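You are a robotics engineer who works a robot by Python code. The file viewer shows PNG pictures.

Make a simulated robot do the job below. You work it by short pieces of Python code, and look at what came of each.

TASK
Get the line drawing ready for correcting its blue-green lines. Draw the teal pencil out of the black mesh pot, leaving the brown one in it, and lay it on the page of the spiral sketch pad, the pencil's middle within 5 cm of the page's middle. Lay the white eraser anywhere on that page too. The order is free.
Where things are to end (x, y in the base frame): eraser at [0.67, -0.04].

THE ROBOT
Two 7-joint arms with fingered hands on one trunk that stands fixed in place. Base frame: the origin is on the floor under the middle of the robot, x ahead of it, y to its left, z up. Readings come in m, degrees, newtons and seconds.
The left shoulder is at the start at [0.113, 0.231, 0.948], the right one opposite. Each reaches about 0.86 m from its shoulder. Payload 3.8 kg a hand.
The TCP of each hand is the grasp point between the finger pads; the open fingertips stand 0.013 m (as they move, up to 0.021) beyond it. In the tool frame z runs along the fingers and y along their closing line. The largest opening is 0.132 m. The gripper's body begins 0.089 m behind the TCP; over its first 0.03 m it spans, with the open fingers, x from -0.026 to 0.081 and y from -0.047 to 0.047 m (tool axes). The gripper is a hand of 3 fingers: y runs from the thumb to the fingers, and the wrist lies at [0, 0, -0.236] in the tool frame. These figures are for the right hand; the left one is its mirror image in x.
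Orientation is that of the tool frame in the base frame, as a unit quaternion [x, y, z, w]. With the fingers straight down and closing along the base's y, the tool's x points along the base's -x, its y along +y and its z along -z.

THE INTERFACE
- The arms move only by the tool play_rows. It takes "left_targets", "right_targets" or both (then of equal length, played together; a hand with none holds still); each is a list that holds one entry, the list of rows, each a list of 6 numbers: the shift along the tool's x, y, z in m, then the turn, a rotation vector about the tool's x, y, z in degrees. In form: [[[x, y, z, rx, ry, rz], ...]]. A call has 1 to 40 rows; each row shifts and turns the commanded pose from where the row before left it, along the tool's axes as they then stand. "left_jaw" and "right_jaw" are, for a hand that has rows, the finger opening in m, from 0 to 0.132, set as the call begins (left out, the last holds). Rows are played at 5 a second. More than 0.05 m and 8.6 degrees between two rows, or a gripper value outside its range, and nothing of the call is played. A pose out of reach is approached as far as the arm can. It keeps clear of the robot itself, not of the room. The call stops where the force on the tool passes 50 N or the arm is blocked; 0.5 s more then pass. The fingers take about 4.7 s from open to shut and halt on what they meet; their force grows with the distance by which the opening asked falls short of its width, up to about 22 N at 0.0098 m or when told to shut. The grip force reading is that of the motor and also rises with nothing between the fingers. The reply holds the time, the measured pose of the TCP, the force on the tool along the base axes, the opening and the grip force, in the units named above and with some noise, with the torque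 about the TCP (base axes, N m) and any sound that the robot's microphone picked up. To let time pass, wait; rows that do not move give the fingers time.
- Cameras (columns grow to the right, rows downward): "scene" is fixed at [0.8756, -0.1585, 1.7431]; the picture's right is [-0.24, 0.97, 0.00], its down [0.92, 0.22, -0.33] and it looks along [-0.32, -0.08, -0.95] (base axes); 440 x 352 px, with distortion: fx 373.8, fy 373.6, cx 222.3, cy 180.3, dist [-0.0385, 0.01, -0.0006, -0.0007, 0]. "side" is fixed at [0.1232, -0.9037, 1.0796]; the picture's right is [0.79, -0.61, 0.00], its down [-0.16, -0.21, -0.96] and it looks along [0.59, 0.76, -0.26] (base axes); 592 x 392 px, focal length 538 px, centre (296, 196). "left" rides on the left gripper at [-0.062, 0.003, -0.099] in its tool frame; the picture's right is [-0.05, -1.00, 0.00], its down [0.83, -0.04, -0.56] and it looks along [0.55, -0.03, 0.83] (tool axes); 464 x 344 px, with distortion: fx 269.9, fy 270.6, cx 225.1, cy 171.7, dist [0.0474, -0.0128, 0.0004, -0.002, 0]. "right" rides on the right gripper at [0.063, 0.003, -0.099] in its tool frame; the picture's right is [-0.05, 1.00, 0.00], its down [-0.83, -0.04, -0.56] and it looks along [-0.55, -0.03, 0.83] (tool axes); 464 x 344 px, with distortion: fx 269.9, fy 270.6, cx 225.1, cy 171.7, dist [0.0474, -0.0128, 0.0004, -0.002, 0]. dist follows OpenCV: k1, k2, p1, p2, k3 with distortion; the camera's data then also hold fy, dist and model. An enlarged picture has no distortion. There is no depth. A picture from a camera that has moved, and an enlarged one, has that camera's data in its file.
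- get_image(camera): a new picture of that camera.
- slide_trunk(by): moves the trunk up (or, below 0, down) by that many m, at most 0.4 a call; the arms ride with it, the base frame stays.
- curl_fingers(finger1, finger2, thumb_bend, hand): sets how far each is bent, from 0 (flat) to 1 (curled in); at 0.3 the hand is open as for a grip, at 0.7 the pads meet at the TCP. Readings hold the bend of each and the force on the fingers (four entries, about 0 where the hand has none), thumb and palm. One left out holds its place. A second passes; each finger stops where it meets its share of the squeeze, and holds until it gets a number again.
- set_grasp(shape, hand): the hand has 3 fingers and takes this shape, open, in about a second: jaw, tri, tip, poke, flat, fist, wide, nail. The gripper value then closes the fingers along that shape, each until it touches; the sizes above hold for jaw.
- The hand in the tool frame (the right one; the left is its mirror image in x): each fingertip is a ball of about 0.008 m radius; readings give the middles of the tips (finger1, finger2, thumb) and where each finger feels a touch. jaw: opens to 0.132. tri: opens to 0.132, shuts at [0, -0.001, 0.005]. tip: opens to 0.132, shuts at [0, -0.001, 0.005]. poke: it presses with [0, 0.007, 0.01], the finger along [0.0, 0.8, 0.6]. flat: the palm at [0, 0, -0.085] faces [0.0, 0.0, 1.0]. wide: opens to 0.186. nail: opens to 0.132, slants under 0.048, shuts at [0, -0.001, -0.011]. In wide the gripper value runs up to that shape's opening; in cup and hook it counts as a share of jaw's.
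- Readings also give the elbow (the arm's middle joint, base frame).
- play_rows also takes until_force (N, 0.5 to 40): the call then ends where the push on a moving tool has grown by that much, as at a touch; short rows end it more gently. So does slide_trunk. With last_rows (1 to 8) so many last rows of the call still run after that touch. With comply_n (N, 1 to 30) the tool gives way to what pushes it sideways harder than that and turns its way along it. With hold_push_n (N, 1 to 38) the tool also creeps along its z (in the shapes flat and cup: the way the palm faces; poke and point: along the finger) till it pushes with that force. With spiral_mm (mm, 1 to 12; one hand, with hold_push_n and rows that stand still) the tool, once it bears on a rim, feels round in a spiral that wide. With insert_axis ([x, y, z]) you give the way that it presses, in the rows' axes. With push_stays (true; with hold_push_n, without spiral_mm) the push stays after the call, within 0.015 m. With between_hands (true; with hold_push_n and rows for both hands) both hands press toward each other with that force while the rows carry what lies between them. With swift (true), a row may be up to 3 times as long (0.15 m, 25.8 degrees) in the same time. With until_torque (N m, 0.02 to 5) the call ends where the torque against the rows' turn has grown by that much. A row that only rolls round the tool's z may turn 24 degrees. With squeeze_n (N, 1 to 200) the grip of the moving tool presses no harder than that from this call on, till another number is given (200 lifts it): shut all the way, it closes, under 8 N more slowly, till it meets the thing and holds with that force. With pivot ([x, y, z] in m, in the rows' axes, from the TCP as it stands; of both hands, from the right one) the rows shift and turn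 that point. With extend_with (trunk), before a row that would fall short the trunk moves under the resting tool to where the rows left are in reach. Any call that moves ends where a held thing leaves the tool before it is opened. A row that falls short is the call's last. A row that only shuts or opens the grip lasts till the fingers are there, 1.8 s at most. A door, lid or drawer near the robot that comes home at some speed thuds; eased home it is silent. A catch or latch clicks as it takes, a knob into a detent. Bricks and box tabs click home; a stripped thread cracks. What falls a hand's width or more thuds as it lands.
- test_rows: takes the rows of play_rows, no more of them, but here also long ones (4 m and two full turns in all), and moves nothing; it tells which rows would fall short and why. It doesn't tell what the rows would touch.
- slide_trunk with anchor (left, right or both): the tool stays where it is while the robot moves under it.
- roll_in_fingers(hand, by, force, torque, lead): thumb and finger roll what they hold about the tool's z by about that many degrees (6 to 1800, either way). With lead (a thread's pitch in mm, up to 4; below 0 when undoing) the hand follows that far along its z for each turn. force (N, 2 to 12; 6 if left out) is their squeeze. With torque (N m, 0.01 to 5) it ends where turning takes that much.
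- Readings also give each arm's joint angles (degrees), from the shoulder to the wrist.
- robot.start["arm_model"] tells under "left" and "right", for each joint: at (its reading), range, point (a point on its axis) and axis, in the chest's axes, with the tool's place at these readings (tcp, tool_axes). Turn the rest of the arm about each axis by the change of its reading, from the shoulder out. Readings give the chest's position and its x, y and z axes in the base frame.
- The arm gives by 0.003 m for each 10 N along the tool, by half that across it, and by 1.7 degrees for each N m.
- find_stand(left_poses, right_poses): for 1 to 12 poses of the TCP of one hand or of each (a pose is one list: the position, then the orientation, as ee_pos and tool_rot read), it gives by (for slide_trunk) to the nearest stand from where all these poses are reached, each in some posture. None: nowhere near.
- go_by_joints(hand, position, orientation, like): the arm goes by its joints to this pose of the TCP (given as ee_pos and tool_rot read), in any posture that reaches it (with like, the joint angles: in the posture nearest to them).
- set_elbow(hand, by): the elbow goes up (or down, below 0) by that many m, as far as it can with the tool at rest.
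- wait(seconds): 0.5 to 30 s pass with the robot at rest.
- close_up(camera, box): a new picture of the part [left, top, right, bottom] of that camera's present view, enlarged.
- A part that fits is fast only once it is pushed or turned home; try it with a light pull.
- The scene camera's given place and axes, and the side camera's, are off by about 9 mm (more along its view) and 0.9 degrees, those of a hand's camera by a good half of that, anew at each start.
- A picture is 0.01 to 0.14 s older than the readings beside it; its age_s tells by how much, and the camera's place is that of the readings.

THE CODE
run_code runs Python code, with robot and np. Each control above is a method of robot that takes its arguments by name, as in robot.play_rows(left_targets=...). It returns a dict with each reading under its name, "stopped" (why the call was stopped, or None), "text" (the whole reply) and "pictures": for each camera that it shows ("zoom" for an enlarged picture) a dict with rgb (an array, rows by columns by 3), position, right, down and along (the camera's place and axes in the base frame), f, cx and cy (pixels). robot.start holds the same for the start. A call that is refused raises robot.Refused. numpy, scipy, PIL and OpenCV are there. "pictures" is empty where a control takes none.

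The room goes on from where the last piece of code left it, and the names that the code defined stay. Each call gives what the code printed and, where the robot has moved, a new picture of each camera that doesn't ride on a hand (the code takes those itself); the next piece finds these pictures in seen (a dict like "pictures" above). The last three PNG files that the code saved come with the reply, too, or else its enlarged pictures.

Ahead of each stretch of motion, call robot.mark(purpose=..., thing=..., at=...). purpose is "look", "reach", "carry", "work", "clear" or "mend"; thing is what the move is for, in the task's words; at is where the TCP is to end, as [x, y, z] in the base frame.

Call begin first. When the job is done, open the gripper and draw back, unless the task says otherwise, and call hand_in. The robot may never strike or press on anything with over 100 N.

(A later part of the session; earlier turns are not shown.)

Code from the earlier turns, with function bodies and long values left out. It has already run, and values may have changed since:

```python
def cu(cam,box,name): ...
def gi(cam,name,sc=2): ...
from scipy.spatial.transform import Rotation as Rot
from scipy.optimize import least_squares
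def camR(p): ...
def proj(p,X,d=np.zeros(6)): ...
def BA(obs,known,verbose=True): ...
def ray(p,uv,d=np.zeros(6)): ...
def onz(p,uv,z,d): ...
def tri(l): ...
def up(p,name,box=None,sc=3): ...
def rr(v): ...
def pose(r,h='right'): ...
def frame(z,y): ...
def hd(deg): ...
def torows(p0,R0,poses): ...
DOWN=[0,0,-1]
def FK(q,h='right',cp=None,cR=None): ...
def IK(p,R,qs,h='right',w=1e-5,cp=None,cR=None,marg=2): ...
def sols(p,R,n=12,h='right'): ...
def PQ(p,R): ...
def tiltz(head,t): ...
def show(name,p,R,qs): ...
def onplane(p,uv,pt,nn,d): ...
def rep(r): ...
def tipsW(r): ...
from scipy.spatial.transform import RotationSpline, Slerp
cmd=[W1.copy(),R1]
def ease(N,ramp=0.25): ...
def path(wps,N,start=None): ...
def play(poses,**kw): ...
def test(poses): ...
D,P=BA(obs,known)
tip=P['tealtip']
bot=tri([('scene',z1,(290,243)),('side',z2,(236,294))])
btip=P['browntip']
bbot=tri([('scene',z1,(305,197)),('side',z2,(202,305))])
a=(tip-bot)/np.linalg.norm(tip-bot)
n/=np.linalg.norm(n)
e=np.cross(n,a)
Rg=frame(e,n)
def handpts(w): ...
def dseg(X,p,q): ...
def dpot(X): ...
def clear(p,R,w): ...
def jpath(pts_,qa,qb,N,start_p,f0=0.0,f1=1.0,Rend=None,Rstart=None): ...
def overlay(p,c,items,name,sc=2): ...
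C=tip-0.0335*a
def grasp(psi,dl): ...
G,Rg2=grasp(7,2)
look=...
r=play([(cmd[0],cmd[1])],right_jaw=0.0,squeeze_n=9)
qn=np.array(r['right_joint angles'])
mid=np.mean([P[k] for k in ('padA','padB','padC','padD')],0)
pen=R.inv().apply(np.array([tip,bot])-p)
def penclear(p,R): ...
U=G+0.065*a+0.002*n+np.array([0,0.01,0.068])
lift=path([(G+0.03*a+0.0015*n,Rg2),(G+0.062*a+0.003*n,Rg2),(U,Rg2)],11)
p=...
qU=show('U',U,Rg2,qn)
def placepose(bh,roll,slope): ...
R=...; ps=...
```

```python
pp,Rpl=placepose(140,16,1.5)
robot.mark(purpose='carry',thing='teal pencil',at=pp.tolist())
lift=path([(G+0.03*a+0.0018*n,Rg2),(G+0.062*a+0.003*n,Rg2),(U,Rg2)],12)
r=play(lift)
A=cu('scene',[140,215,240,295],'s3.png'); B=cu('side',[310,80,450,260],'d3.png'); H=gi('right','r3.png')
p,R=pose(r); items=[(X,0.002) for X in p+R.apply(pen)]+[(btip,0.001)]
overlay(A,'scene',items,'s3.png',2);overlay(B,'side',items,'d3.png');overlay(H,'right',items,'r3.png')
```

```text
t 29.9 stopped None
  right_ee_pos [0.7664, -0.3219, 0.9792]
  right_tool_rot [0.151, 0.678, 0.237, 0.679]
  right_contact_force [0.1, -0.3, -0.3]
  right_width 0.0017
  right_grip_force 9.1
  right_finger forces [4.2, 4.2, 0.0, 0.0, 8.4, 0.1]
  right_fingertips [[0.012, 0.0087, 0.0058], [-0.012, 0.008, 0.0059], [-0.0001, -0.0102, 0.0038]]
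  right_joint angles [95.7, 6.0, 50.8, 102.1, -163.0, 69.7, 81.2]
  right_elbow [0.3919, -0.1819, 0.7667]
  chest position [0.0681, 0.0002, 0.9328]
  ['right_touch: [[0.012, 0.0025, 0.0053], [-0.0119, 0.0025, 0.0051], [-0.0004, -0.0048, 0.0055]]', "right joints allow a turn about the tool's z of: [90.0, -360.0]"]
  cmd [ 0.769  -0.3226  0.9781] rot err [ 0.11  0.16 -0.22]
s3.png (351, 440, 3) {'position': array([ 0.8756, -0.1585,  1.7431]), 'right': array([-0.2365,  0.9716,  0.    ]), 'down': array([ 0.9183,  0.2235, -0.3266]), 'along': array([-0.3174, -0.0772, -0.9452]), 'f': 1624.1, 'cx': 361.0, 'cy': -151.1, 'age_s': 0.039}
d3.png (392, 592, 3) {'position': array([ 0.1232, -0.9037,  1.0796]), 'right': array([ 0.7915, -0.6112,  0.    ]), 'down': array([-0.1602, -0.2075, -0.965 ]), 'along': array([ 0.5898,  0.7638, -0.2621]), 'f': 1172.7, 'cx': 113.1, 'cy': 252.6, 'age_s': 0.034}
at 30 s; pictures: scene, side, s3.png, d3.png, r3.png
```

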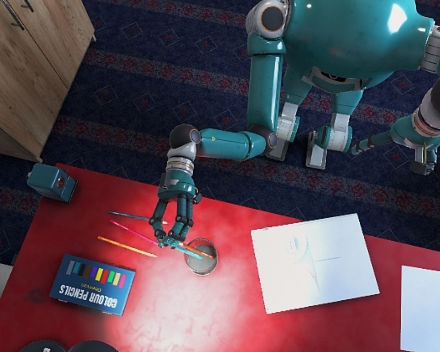

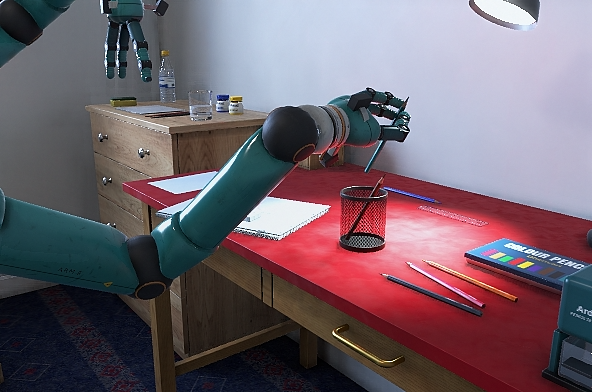

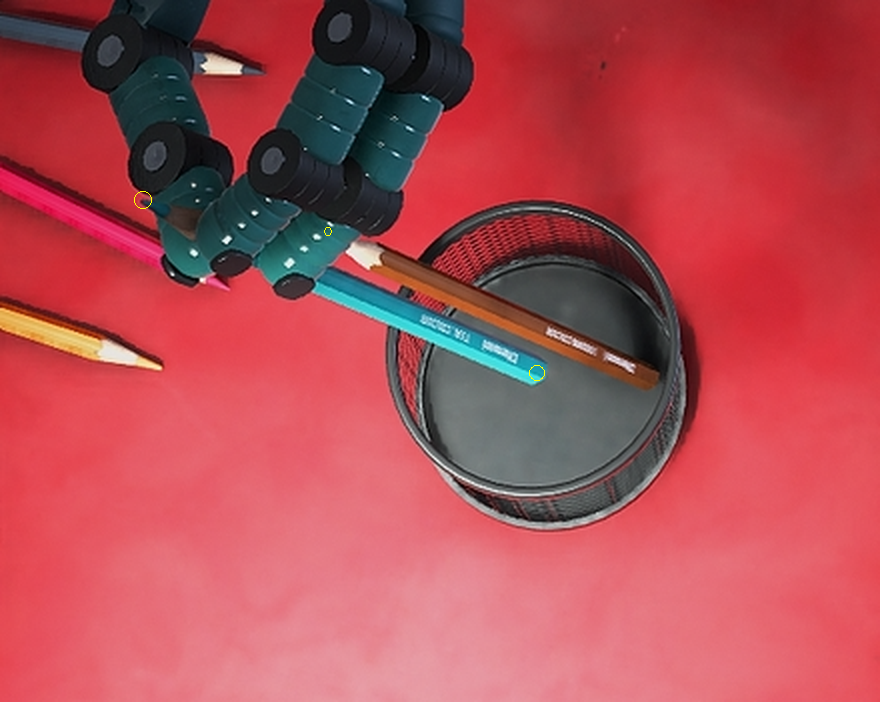

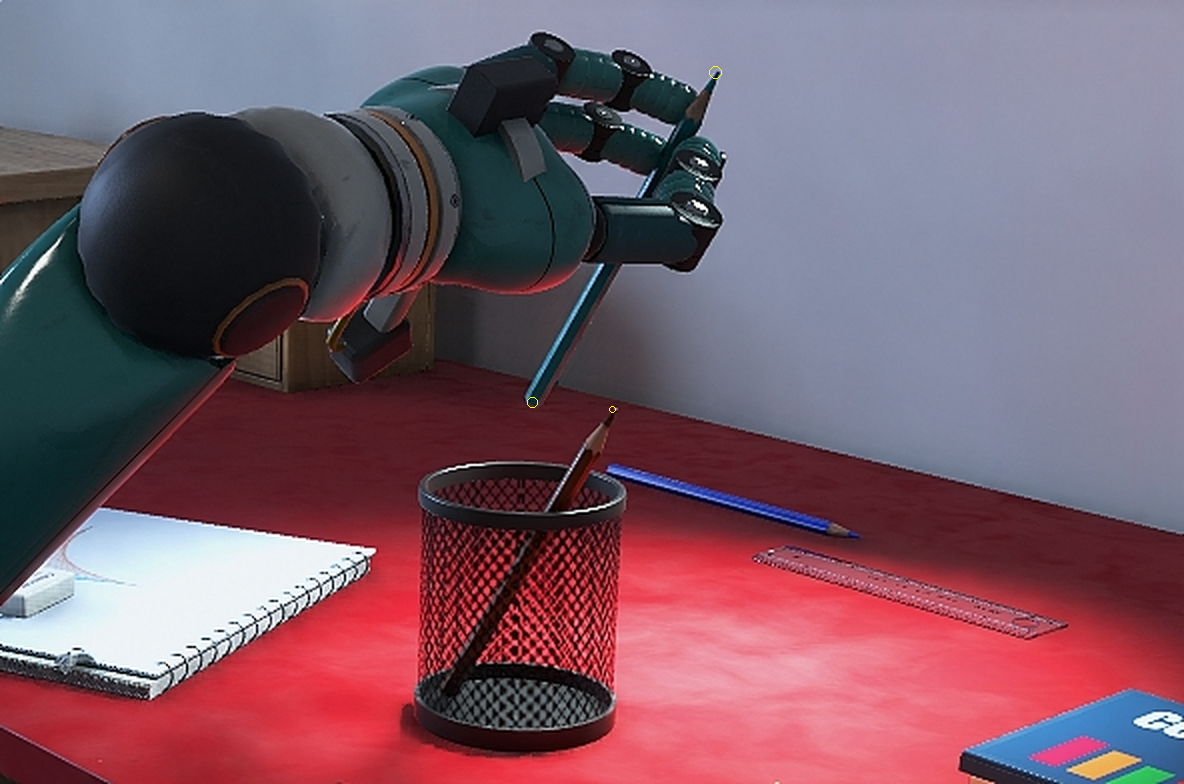

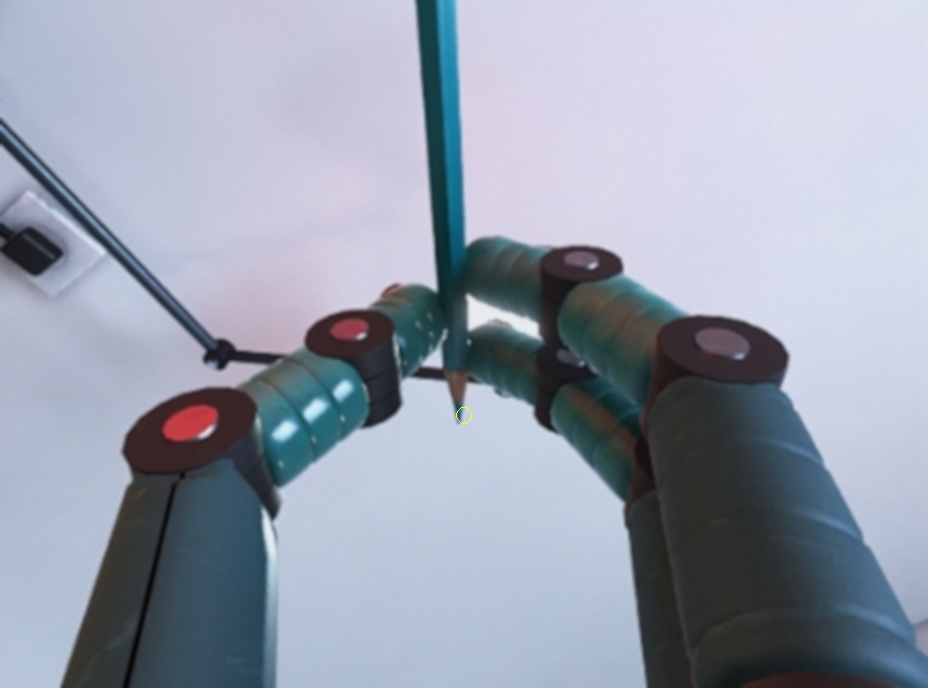

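```python
qn=np.array(r['right_joint angles'])
pp,Rpl=placepose(140,16,3.5); pp=pp+np.array([-0.002,0.0,0]); pp[2]=0.7675
print(pp); show('place',pp+[0,0,0.012],Rpl,np.array([117,19,-19,36,-134,93,149.]))
sl=Slerp([0,1],Rot.concatenate([Rg2,Rpl]))
ps=path([([0.76,-0.23,0.97],sl(0.25)),([0.745,-0.09,0.895],sl(0.7)),(pp+[0,-0.012,0.052],sl(0.95)),(pp+[0,0,0.011],Rpl)],20)
ok=test(ps)
for p,R in ps: print(p.round(3),(p-R.apply([0,0,0.236])).round(2),clear(p,R,0.004),penclear(p,R))
```

```text
[ 0.73383738 -0.00401304  0.7675    ]
place [ 117.   18.  -22.   42. -139.   98.  162.] err 0.0 elbow [ 0.43 -0.18  0.9 ] wrist [ 0.68 -0.05  1.01]
max step 0.026 5.5
every row is in reach
right fingertips at the last pose, as now bent (base frame): [[0.73, 0.012, 0.774], [0.749, -0.004, 0.776], [0.728, -0.011, 0.772]]
[ 0.769 -0.319  0.978] [ 0.53 -0.35  0.97] [149.  85.  71.  74. 260.] [115.  35.  46.]
[ 0.768 -0.307  0.978] [ 0.53 -0.34  0.98] [154.  88.  68.  73. 253.] [115.  31.  53.]
[ 0.766 -0.29   0.977] [ 0.53 -0.32  1.  ] [162.  95.  65.  72. 244.] [115.  25.  67.]
[ 0.764 -0.269  0.975] [ 0.53 -0.3   1.01] [171. 105.  67.  76. 234.] [114.  32.  84.]
[ 0.762 -0.246  0.972] [ 0.53 -0.27  1.03] [181. 108.  74.  84. 225.] [114.  52. 101.]
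[ 0.759 -0.223  0.969] [ 0.54 -0.25  1.05] [191. 108.  85.  96. 219.] [114.  71. 118.]
[ 0.757 -0.201  0.963] [ 0.54 -0.23  1.06] [199. 106.  98. 108. 213.] [112.  88. 132.]
[ 0.755 -0.18   0.954] [ 0.55 -0.21  1.07] [196. 101. 112. 121. 206.] [108. 101. 143.]
[ 0.753 -0.159  0.942] [ 0.56 -0.19  1.08] [184.  99. 125. 134. 198.] [103. 109. 152.]
[ 0.751 -0.138  0.93 ] [ 0.57 -0.17  1.08] [171. 100. 138. 147. 186.] [ 97. 114. 161.]
[ 0.748 -0.118  0.916] [ 0.59 -0.15  1.08] [157. 105. 150. 158. 166.] [ 90. 116. 169.]
[ 0.746 -0.099  0.901] [ 0.6  -0.13  1.08] [143. 111. 161. 169. 146.] [ 84. 120. 176.]
[ 0.744 -0.08   0.887] [ 0.61 -0.11  1.08] [129. 119. 172. 179. 128.] [ 77. 127. 183.]
[ 0.74  -0.06   0.872] [ 0.63 -0.09  1.08] [113. 131. 182. 189. 108.] [ 70. 139. 190.]
[ 0.737 -0.041  0.854] [ 0.64 -0.08  1.07] [ 96. 143. 191. 198.  87.] [ 62. 154. 195.]
[ 0.734 -0.025  0.835] [ 0.66 -0.06  1.05] [ 77. 154. 195. 202.  69.] [ 50. 168. 199.]
[ 0.734 -0.014  0.815] [ 0.67 -0.05  1.04] [ 58. 162. 195. 202.  54.] [ 37. 179. 200.]
[ 0.734 -0.008  0.796] [ 0.68 -0.05  1.02] [ 39. 166. 192. 199.  42.] [ 21. 185. 200.]
[ 0.734 -0.005  0.783] [ 0.68 -0.05  1.01] [ 26. 164. 190. 197.  34.] [ 10. 188. 201.]
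[ 0.734 -0.004  0.778] [ 0.68 -0.05  1.  ] [ 21. 164. 189. 196.  31.] [  6. 189. 201.]
at 30 s; pictures: scene, side
```

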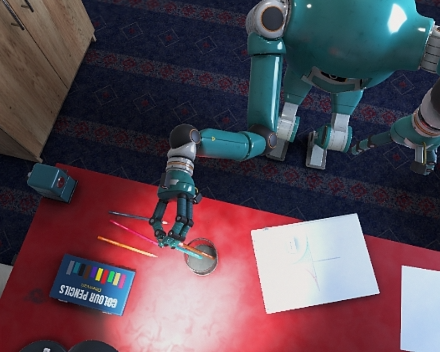

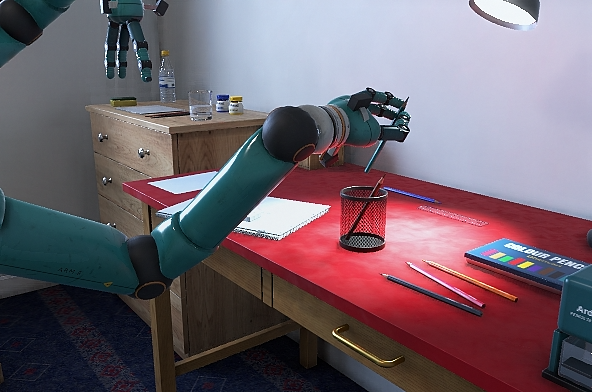

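```python
pp,Rpl=placepose(140,16,1.7); pp=pp+np.array([-0.002,0.0,0]); pp[2]=0.7675
print((pp+Rpl.apply(pen)).round(4))
sl=Slerp([0,1],Rot.concatenate([Rg2,Rpl]))
ps=path([([0.76,-0.23,0.97],sl(0.25)),([0.745,-0.09,0.895],sl(0.7)),(pp+[0,-0.012,0.052],sl(0.95)),(pp+[0,0,0.010],Rpl)],20)
robot.mark(purpose='carry',thing='teal pencil',at=pp.tolist())
if test(ps):
    r=play(ps)
    A=cu('scene',[235,200,395,328],'s4.png'); B=cu('side',[200,165,330,240],'d4.png'); H=gi('right','r4.png')
    p,R=pose(r); items=[(X,0.002) for X in p+R.apply(pen)]; print((p+R.apply(pen)).round(4),np.round(tipsW(r),4))
    overlay(A,'scene',items,'s4.png',2);overlay(B,'side',items,'d4.png');overlay(H,'right',items,'r4.png')
```

```text
[[ 0.7597 -0.0248  0.7634]
 [ 0.6374  0.0795  0.7532]]
max step 0.026 5.6
every row is in reach
right fingertips at the last pose, as now bent (base frame): [[0.731, 0.011, 0.774], [0.749, -0.004, 0.775], [0.728, -0.011, 0.771]]
t 34.2 stopped None
  right_ee_pos [0.7336, -0.0036, 0.7768]
  right_tool_rot [0.338, 0.931, 0.124, 0.064]
  right_contact_force [-0.5, 0.4, -0.2]
  right_width 0.0017
  right_grip_force 9.1
  right_finger forces [4.2, 4.1, 0.0, 0.0, 8.4, 0.0]
  right_fingertips [[0.012, 0.0087, 0.0058], [-0.012, 0.008, 0.0059], [-0.0001, -0.0102, 0.0038]]
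  right_joint angles [117.7, 16.9, -17.0, 39.9, -142.6, 98.5, 160.5]
  right_elbow [0.4308, -0.1726, 0.9039]
  chest position [0.0676, -0.0005, 0.9342]
  ['right_touch: [[0.0124, 0.0026, 0.0053], [-0.012, 0.0026, 0.0047], [-0.0005, -0.0052, 0.0045]]', "right joints allow a turn about the tool's z of: [10.0, -340.0]"]
  cmd [ 0.7341 -0.0042  0.7775] rot err [-0.28 -0.19 -0.19]
s4.png (351, 440, 3) {'position': array([ 0.8756, -0.1585,  1.7431]), 'right': array([-0.2365,  0.9716,  0.    ]), 'down': array([ 0.9183,  0.2235, -0.3266]), 'along': array([-0.3174, -0.0772, -0.9452]), 'f': 1006.1, 'cx': -33.0, 'cy': -53.2, 'age_s': 0.024}
d4.png (392, 592, 3) {'position': array([ 0.1232, -0.9037,  1.0796]), 'right': array([ 0.7915, -0.6112,  0.    ]), 'down': array([-0.1602, -0.2075, -0.965 ]), 'along': array([ 0.5898,  0.7638, -0.2621]), 'f': 2452.3, 'cx': 437.2, 'cy': 166.4, 'age_s': 0.051}
[[ 0.7592 -0.0243  0.7729]
 [ 0.6372  0.0804  0.7617]] [[ 0.731   0.0117  0.7732]
 [ 0.7489 -0.0043  0.7737]
 [ 0.7282 -0.0105  0.7704]]
at 34 s; pictures: scene, side, s4.png, d4.png, r4.png
```

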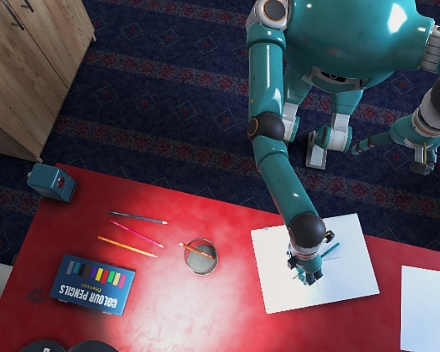

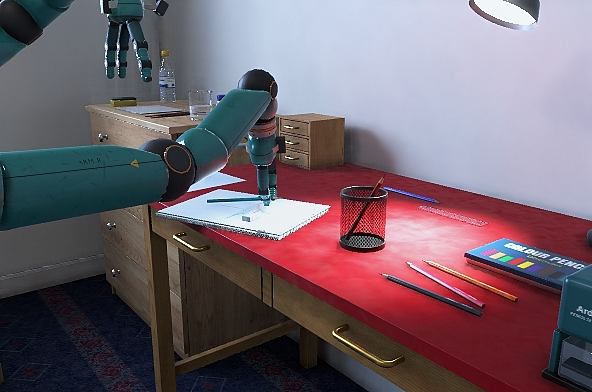

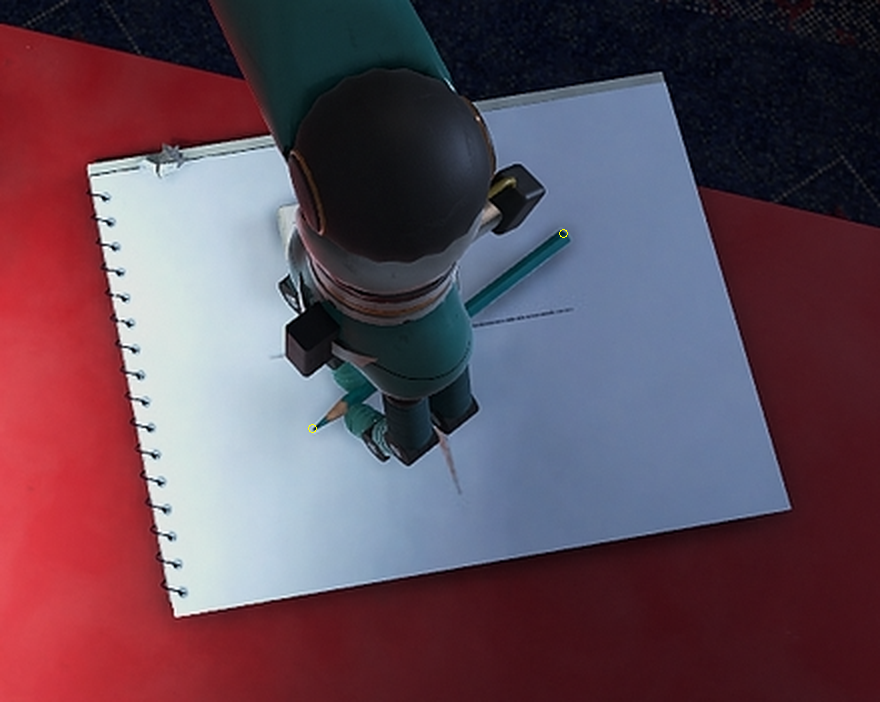

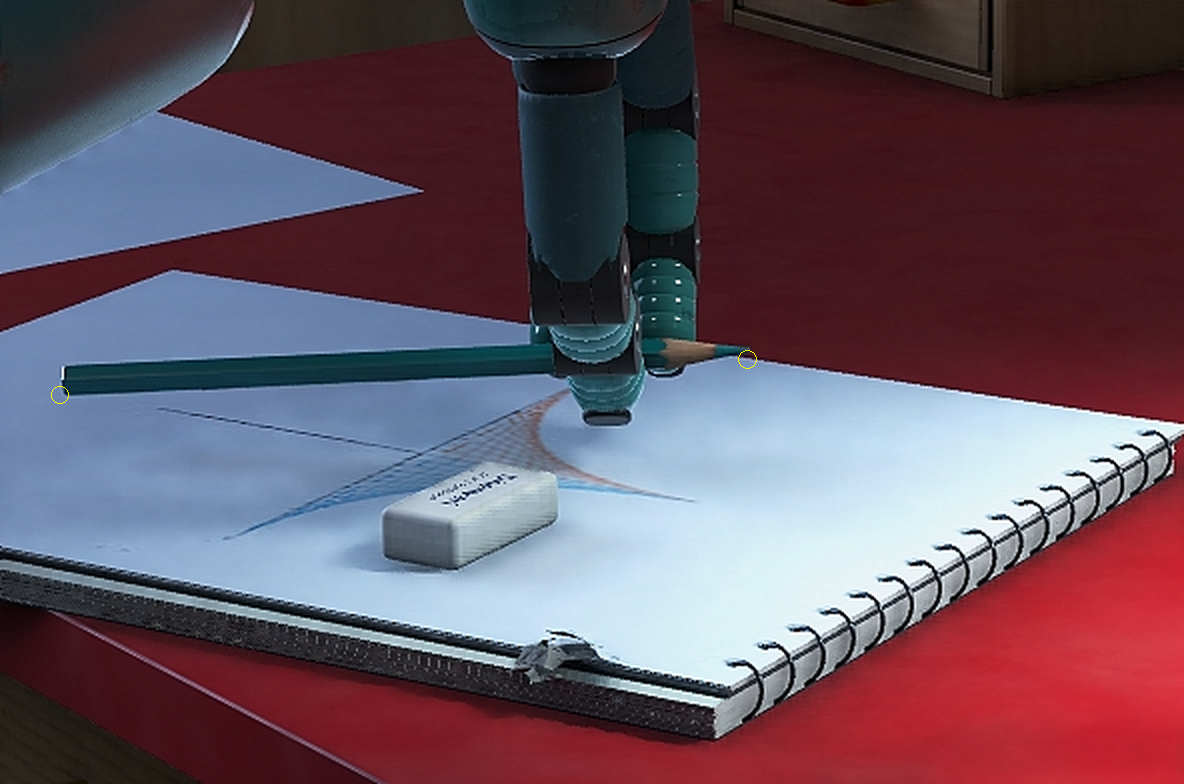

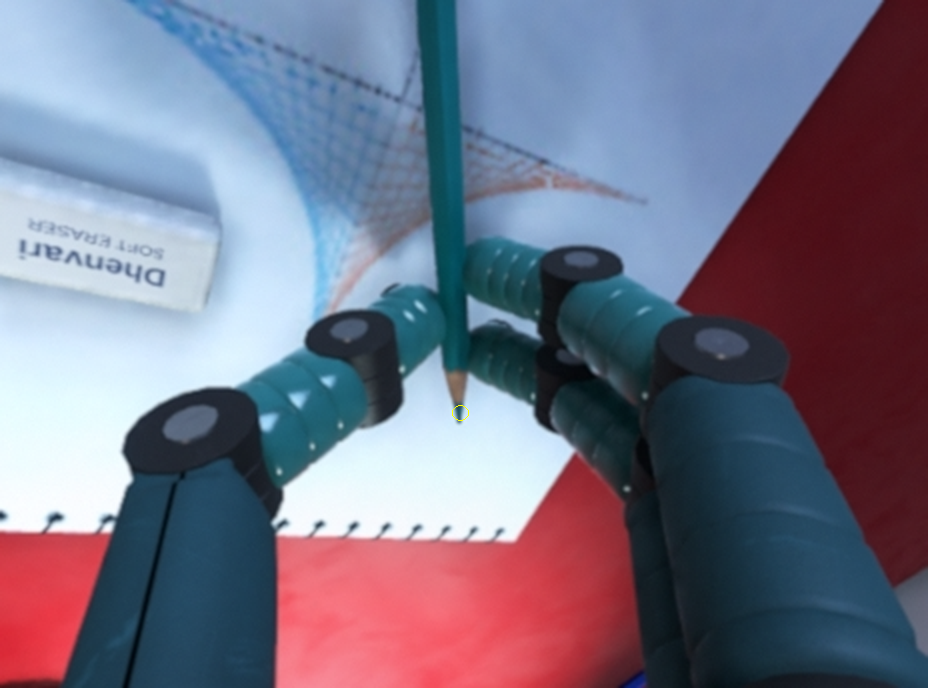

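```python
b=cmd[0].copy()
r=play([(b-[0,0,d],Rpl) for d in (0.003,0.0058,0.0078,0.0088)],until_force=1.5)
B=cu('side',[200,165,330,240],'d5.png')
robot.mark(purpose='clear',thing='teal pencil',at=[0.64,-0.09,0.90])
r=play([(cmd[0],cmd[1])],right_jaw=0.017)
B=cu('side',[200,165,330,240],'d6.png'); H=gi('right','r6.png')
```

```text
t 35.4 stopped None
  right_ee_pos [0.7342, -0.003, 0.7696]
  right_tool_rot [0.339, 0.93, 0.124, 0.065]
  right_contact_force [-0.3, -0.3, 0.7]
  right_width 0.0017
  right_grip_force 8.7
  right_finger forces [4.2, 4.2, 0.0, 0.1, 8.4, 0.0]
  right_fingertips [[0.012, 0.0087, 0.0058], [-0.012, 0.008, 0.0059], [-0.0001, -0.0102, 0.0038]]
  right_joint angles [116.7, 16.8, -17.2, 40.5, -142.7, 98.0, 160.6]
  right_elbow [0.4322, -0.1732, 0.8996]
  chest position [0.0675, -0.0004, 0.9342]
  ['right_touch: [[0.0123, 0.002, 0.0048], [-0.0121, 0.0022, 0.0051], [-0.0005, -0.0046, 0.005]]', "right joints allow a turn about the tool's z of: [10.0, -340.0]"]
  cmd [ 0.7341 -0.0042  0.7687] rot err [-0.3  -0.29 -0.35]
d5.png (392, 592, 3) {'position': array([ 0.1232, -0.9037,  1.0796]), 'right': array([ 0.7915, -0.6112,  0.    ]), 'down': array([-0.1602, -0.2075, -0.965 ]), 'along': array([ 0.5898,  0.7638, -0.2621]), 'f': 2452.3, 'cx': 437.2, 'cy': 166.4, 'age_s': 0.04}
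t 36.6 stopped None
  right_ee_pos [0.7342, -0.0027, 0.7701]
  right_tool_rot [0.338, 0.93, 0.125, 0.065]
  right_contact_force [0.5, 0.7, 1.1]
  right_width 0.0162
  right_grip_force 0.0
  right_finger forces [0.0, 0.0, 0.1, 0.0, 0.0, 0.0]
  right_fingertips [[0.0115, 0.0169, 0.0062], [-0.0118, 0.0173, 0.0062], [-0.0004, -0.0171, 0.0045]]
  right_joint angles [116.8, 16.8, -17.2, 40.4, -142.6, 98.0, 160.6]
  right_elbow [0.433, -0.1752, 0.8986]
  chest position [0.0675, -0.0004, 0.9342]
  ["right joints allow a turn about the tool's z of: [10.0, -340.0]"]
  cmd [ 0.7341 -0.0042  0.7687] rot err [-0.2  -0.34 -0.24]
d6.png (392, 592, 3) {'position': array([ 0.1232, -0.9037,  1.0796]), 'right': array([ 0.7915, -0.6112,  0.    ]), 'down': array([-0.1602, -0.2075, -0.965 ]), 'along': array([ 0.5898,  0.7638, -0.2621]), 'f': 2452.3, 'cx': 437.2, 'cy': 166.4, 'age_s': 0.045}
at 37 s; pictures: scene, side, d5.png, d6.png, r6.png
```

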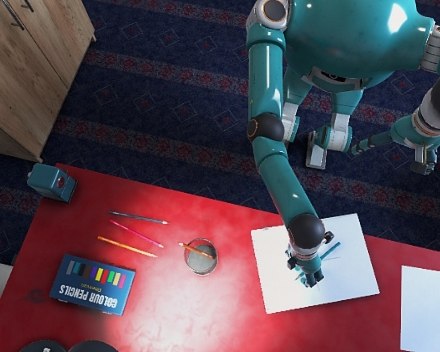

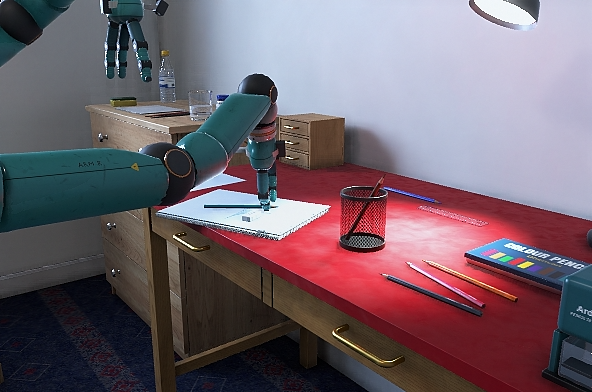

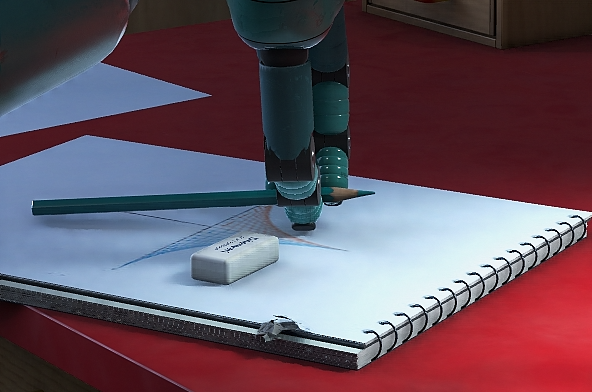

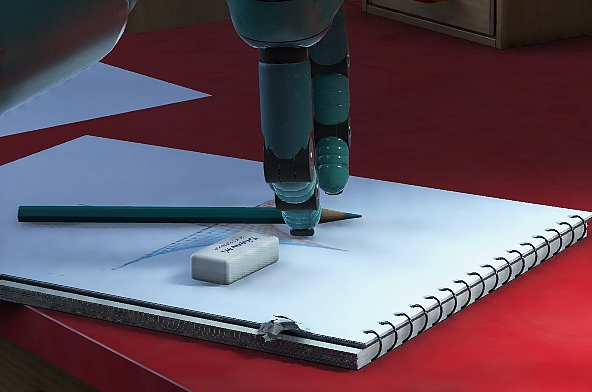

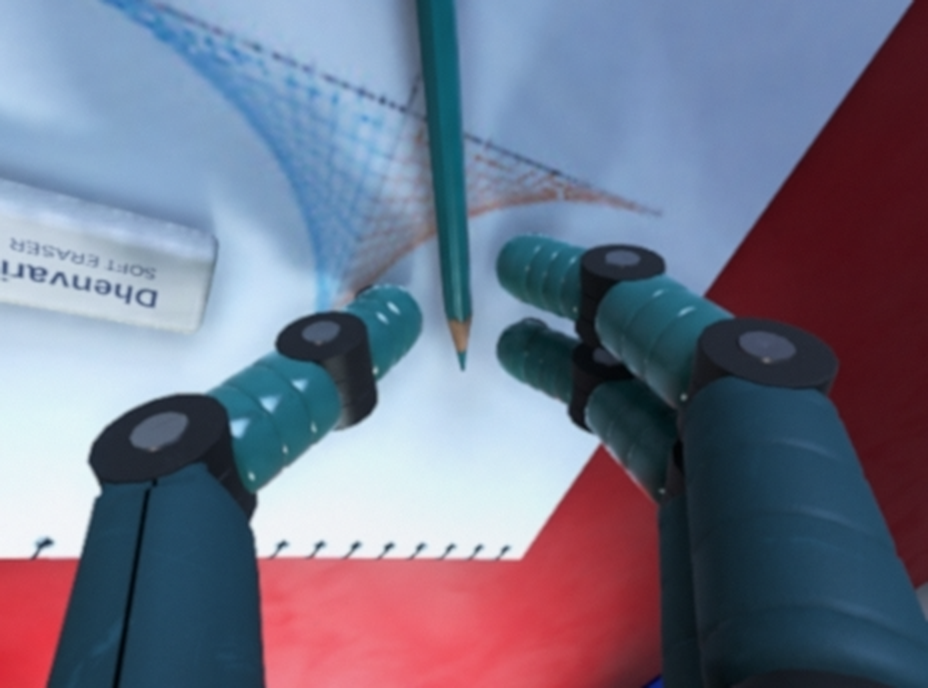

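```python
Rend=Slerp([0,1],Rot.concatenate([Rpl,Rg2]))(0.25)
END=np.array([0.62,-0.13,0.91])
ps=path([(cmd[0]-0.04*Rpl.apply([0,0,1]),Rpl),([0.695,-0.05,0.86],Slerp([0,1],Rot.concatenate([Rpl,Rend]))(0.4)),(END,Rend)],11)
print(np.min([clear(p,R,0.05) for p,R in ps],0))
robot.mark(purpose='clear',thing='teal pencil',at=END.tolist())
if test(ps):
    r=play(ps,right_jaw=0.08)
    F1=cu('scene',[235,200,395,328],'f1.png'); F2=cu('side',[140,160,420,270],'f2.png'); F3=cu('scene',[20,150,240,330],'f3.png')
    up(F1,'f1.png',None,2)
```

```text
[ 13. 141. 183. 191.  13.]
max step 0.026 3.7
right hand would fall short: row 8, 9, 10, 11 (row 8: joint 6, 7 at its end (1 is at the shoulder); short by 0.028 m and 3.0 degrees; another posture of the arm reaches the last pose; with extend_with the robot looks for a place from which the rows are in reach)
right fingertips at the last pose, as now bent (base frame): [[0.622, -0.107, 0.909], [0.639, -0.122, 0.917], [0.613, -0.141, 0.9]]
at 37 s; pictures: scene, side
```

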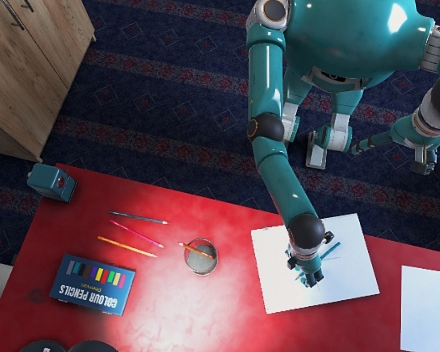

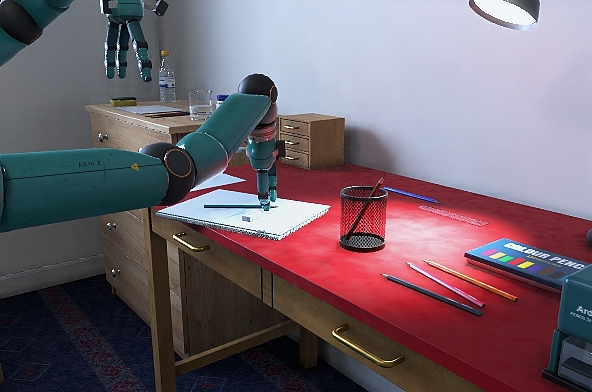

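```python
qn=np.array(r['right_joint angles'])
END=np.array([0.66,-0.09,0.90])
s=least_squares(lambda x: np.r_[FK(np.r_[x,-143,90,150])[0]-END,2e-4*(x[2]-qn[2]),1e-6*(x-qn[:4])],qn[:4]); print(s.x)
Rend=FK(np.r_[s.x,-143,90,150])[1]
ps=path([(cmd[0]-0.04*Rpl.apply([0,0,1]),Slerp([0,1],Rot.concatenate([Rpl,Rend]))(0.05)),([0.705,-0.04,0.855],Slerp([0,1],Rot.concatenate([Rpl,Rend]))(0.5)),(END,Rend)],11)
print(np.min([clear(p,R,0.05) for p,R in ps],0))
robot.mark(purpose='clear',thing='teal pencil',at=END.tolist())
if test(ps):
    r=play(ps,right_jaw=0.08)
    F1=cu('scene',[235,200,395,328],'f1.png'); F2=cu('side',[140,160,420,270],'f2.png'); F3=cu('scene',[20,150,240,330],'f3.png')
    up(F1,'f1.png',None,2)
```

```text
[161.53633707  16.16273847 -17.19989901 -33.83066769]
[ 11. 152. 182. 190.  12.]
max step 0.02 3.5
every row is in reach
right fingertips at the last pose, as now bent (base frame): [[0.668, -0.069, 0.898], [0.681, -0.089, 0.895], [0.645, -0.097, 0.894]]
t 40.9 stopped None
  right_ee_pos [0.659, -0.0885, 0.9013]
  right_tool_rot [0.48, 0.874, 0.078, -0.015]
  right_contact_force [0.0, -0.6, 0.3]
  right_width 0.0801
  right_grip_force 0.0
  right_finger forces [0.2, 0.0, 0.0, 0.0, 0.1, 0.0]
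  right_fingertips [[0.0116, 0.0464, 0.0054], [-0.0123, 0.0477, 0.0052], [0.0, -0.0493, 0.0042]]
  right_joint angles [165.4, 39.2, -138.2, 54.9, -24.5, 77.9, 172.9]
  right_elbow [0.3737, -0.2405, 1.1407]
  chest position [0.0675, -0.0004, 0.9344]
  ["right joints allow a turn about the tool's z of: [0.0, -360.0]"]
  cmd [ 0.66 -0.09  0.9 ] rot err [-0.05  0.02 -0.14]
f1.png (351, 440, 3) {'position': array([ 0.8756, -0.1585,  1.7431]), 'right': array([-0.2365,  0.9716,  0.    ]), 'down': array([ 0.9183,  0.2235, -0.3266]), 'along': array([-0.3174, -0.0772, -0.9452]), 'f': 1006.1, 'cx': -33.0, 'cy': -53.2, 'age_s': 0.024}
f2.png (392, 592, 3) {'position': array([ 0.1232, -0.9037,  1.0796]), 'right': array([ 0.7915, -0.6112,  0.    ]), 'down': array([-0.1602, -0.2075, -0.965 ]), 'along': array([ 0.5898,  0.7638, -0.2621]), 'f': 1138.6, 'cx': 329.8, 'cy': 155.8, 'age_s': 0.052}
f3.png (351, 440, 3) {'position': array([ 0.8756, -0.1585,  1.7431]), 'right': array([-0.2365,  0.9716,  0.    ]), 'down': array([ 0.9183,  0.2235, -0.3266]), 'along': array([-0.3174, -0.0772, -0.9452]), 'f': 717.1, 'cx': 399.8, 'cy': 58.5, 'age_s': 0.024}
at 41 s; pictures: scene, side, f2.png, f3.png, f1.png
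```

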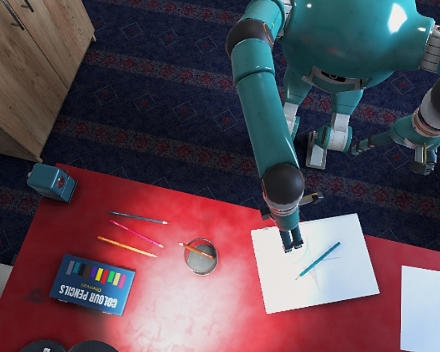

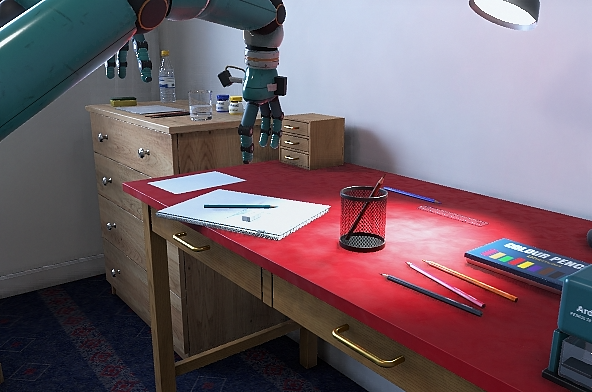

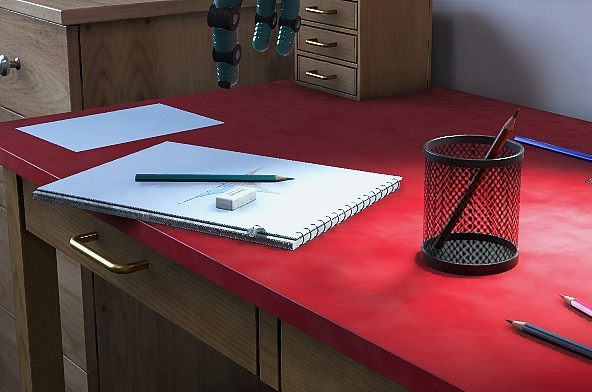

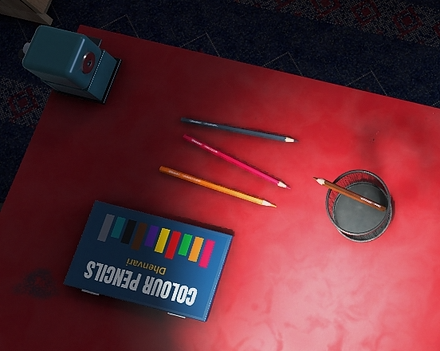

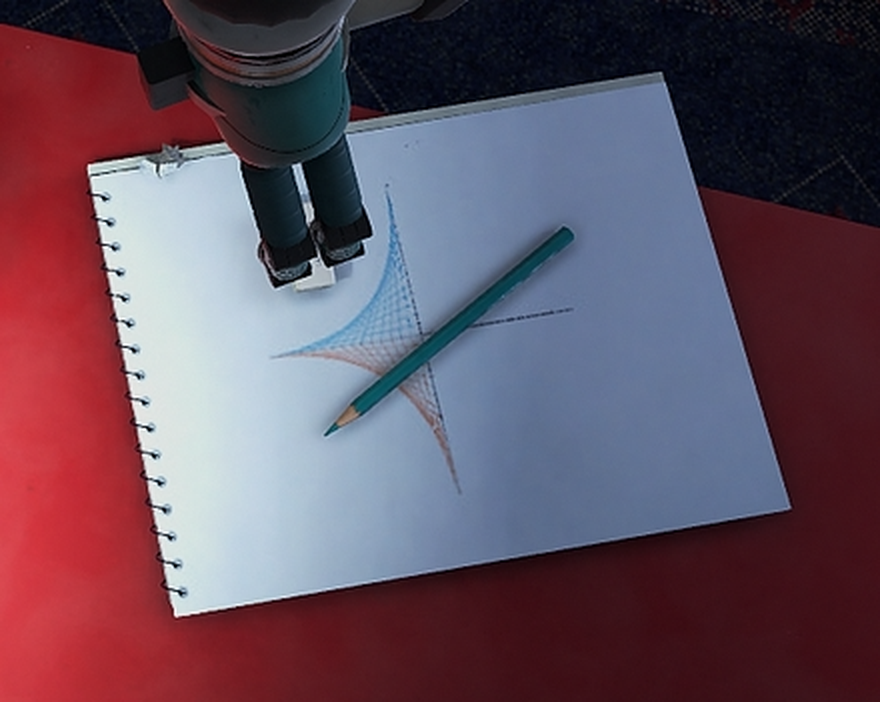

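```python
t_=tri([('scene',F1,(162,218)),('side',F2,(294,178))]); b_=tri([('scene',F1,(284.5,116)),('side',F2,(135,178))])
print(t_,b_,'middle off by',np.linalg.norm(((t_+b_)/2-mid)[:2]))
print('eraser',onz(F2,(237,193),0.7605,D['side']))
print('brown tip',tri([('scene',F3,(313,177)),('side',F2,(519,109))]),btip)
```

```text
[ 0.75850617 -0.01524705  0.75420331] [0.63344513 0.08539665 0.75295105] middle off by 0.008955151753029245
eraser [ 0.67379455 -0.03932109  0.7605    ]
brown tip [ 0.75242918 -0.31697723  0.88214611] [ 0.75134575 -0.31703292  0.88207105]
at 41 s; pictures: none, as the robot has not moved
```

Request:
hand_in()

```text
Handed in.
```

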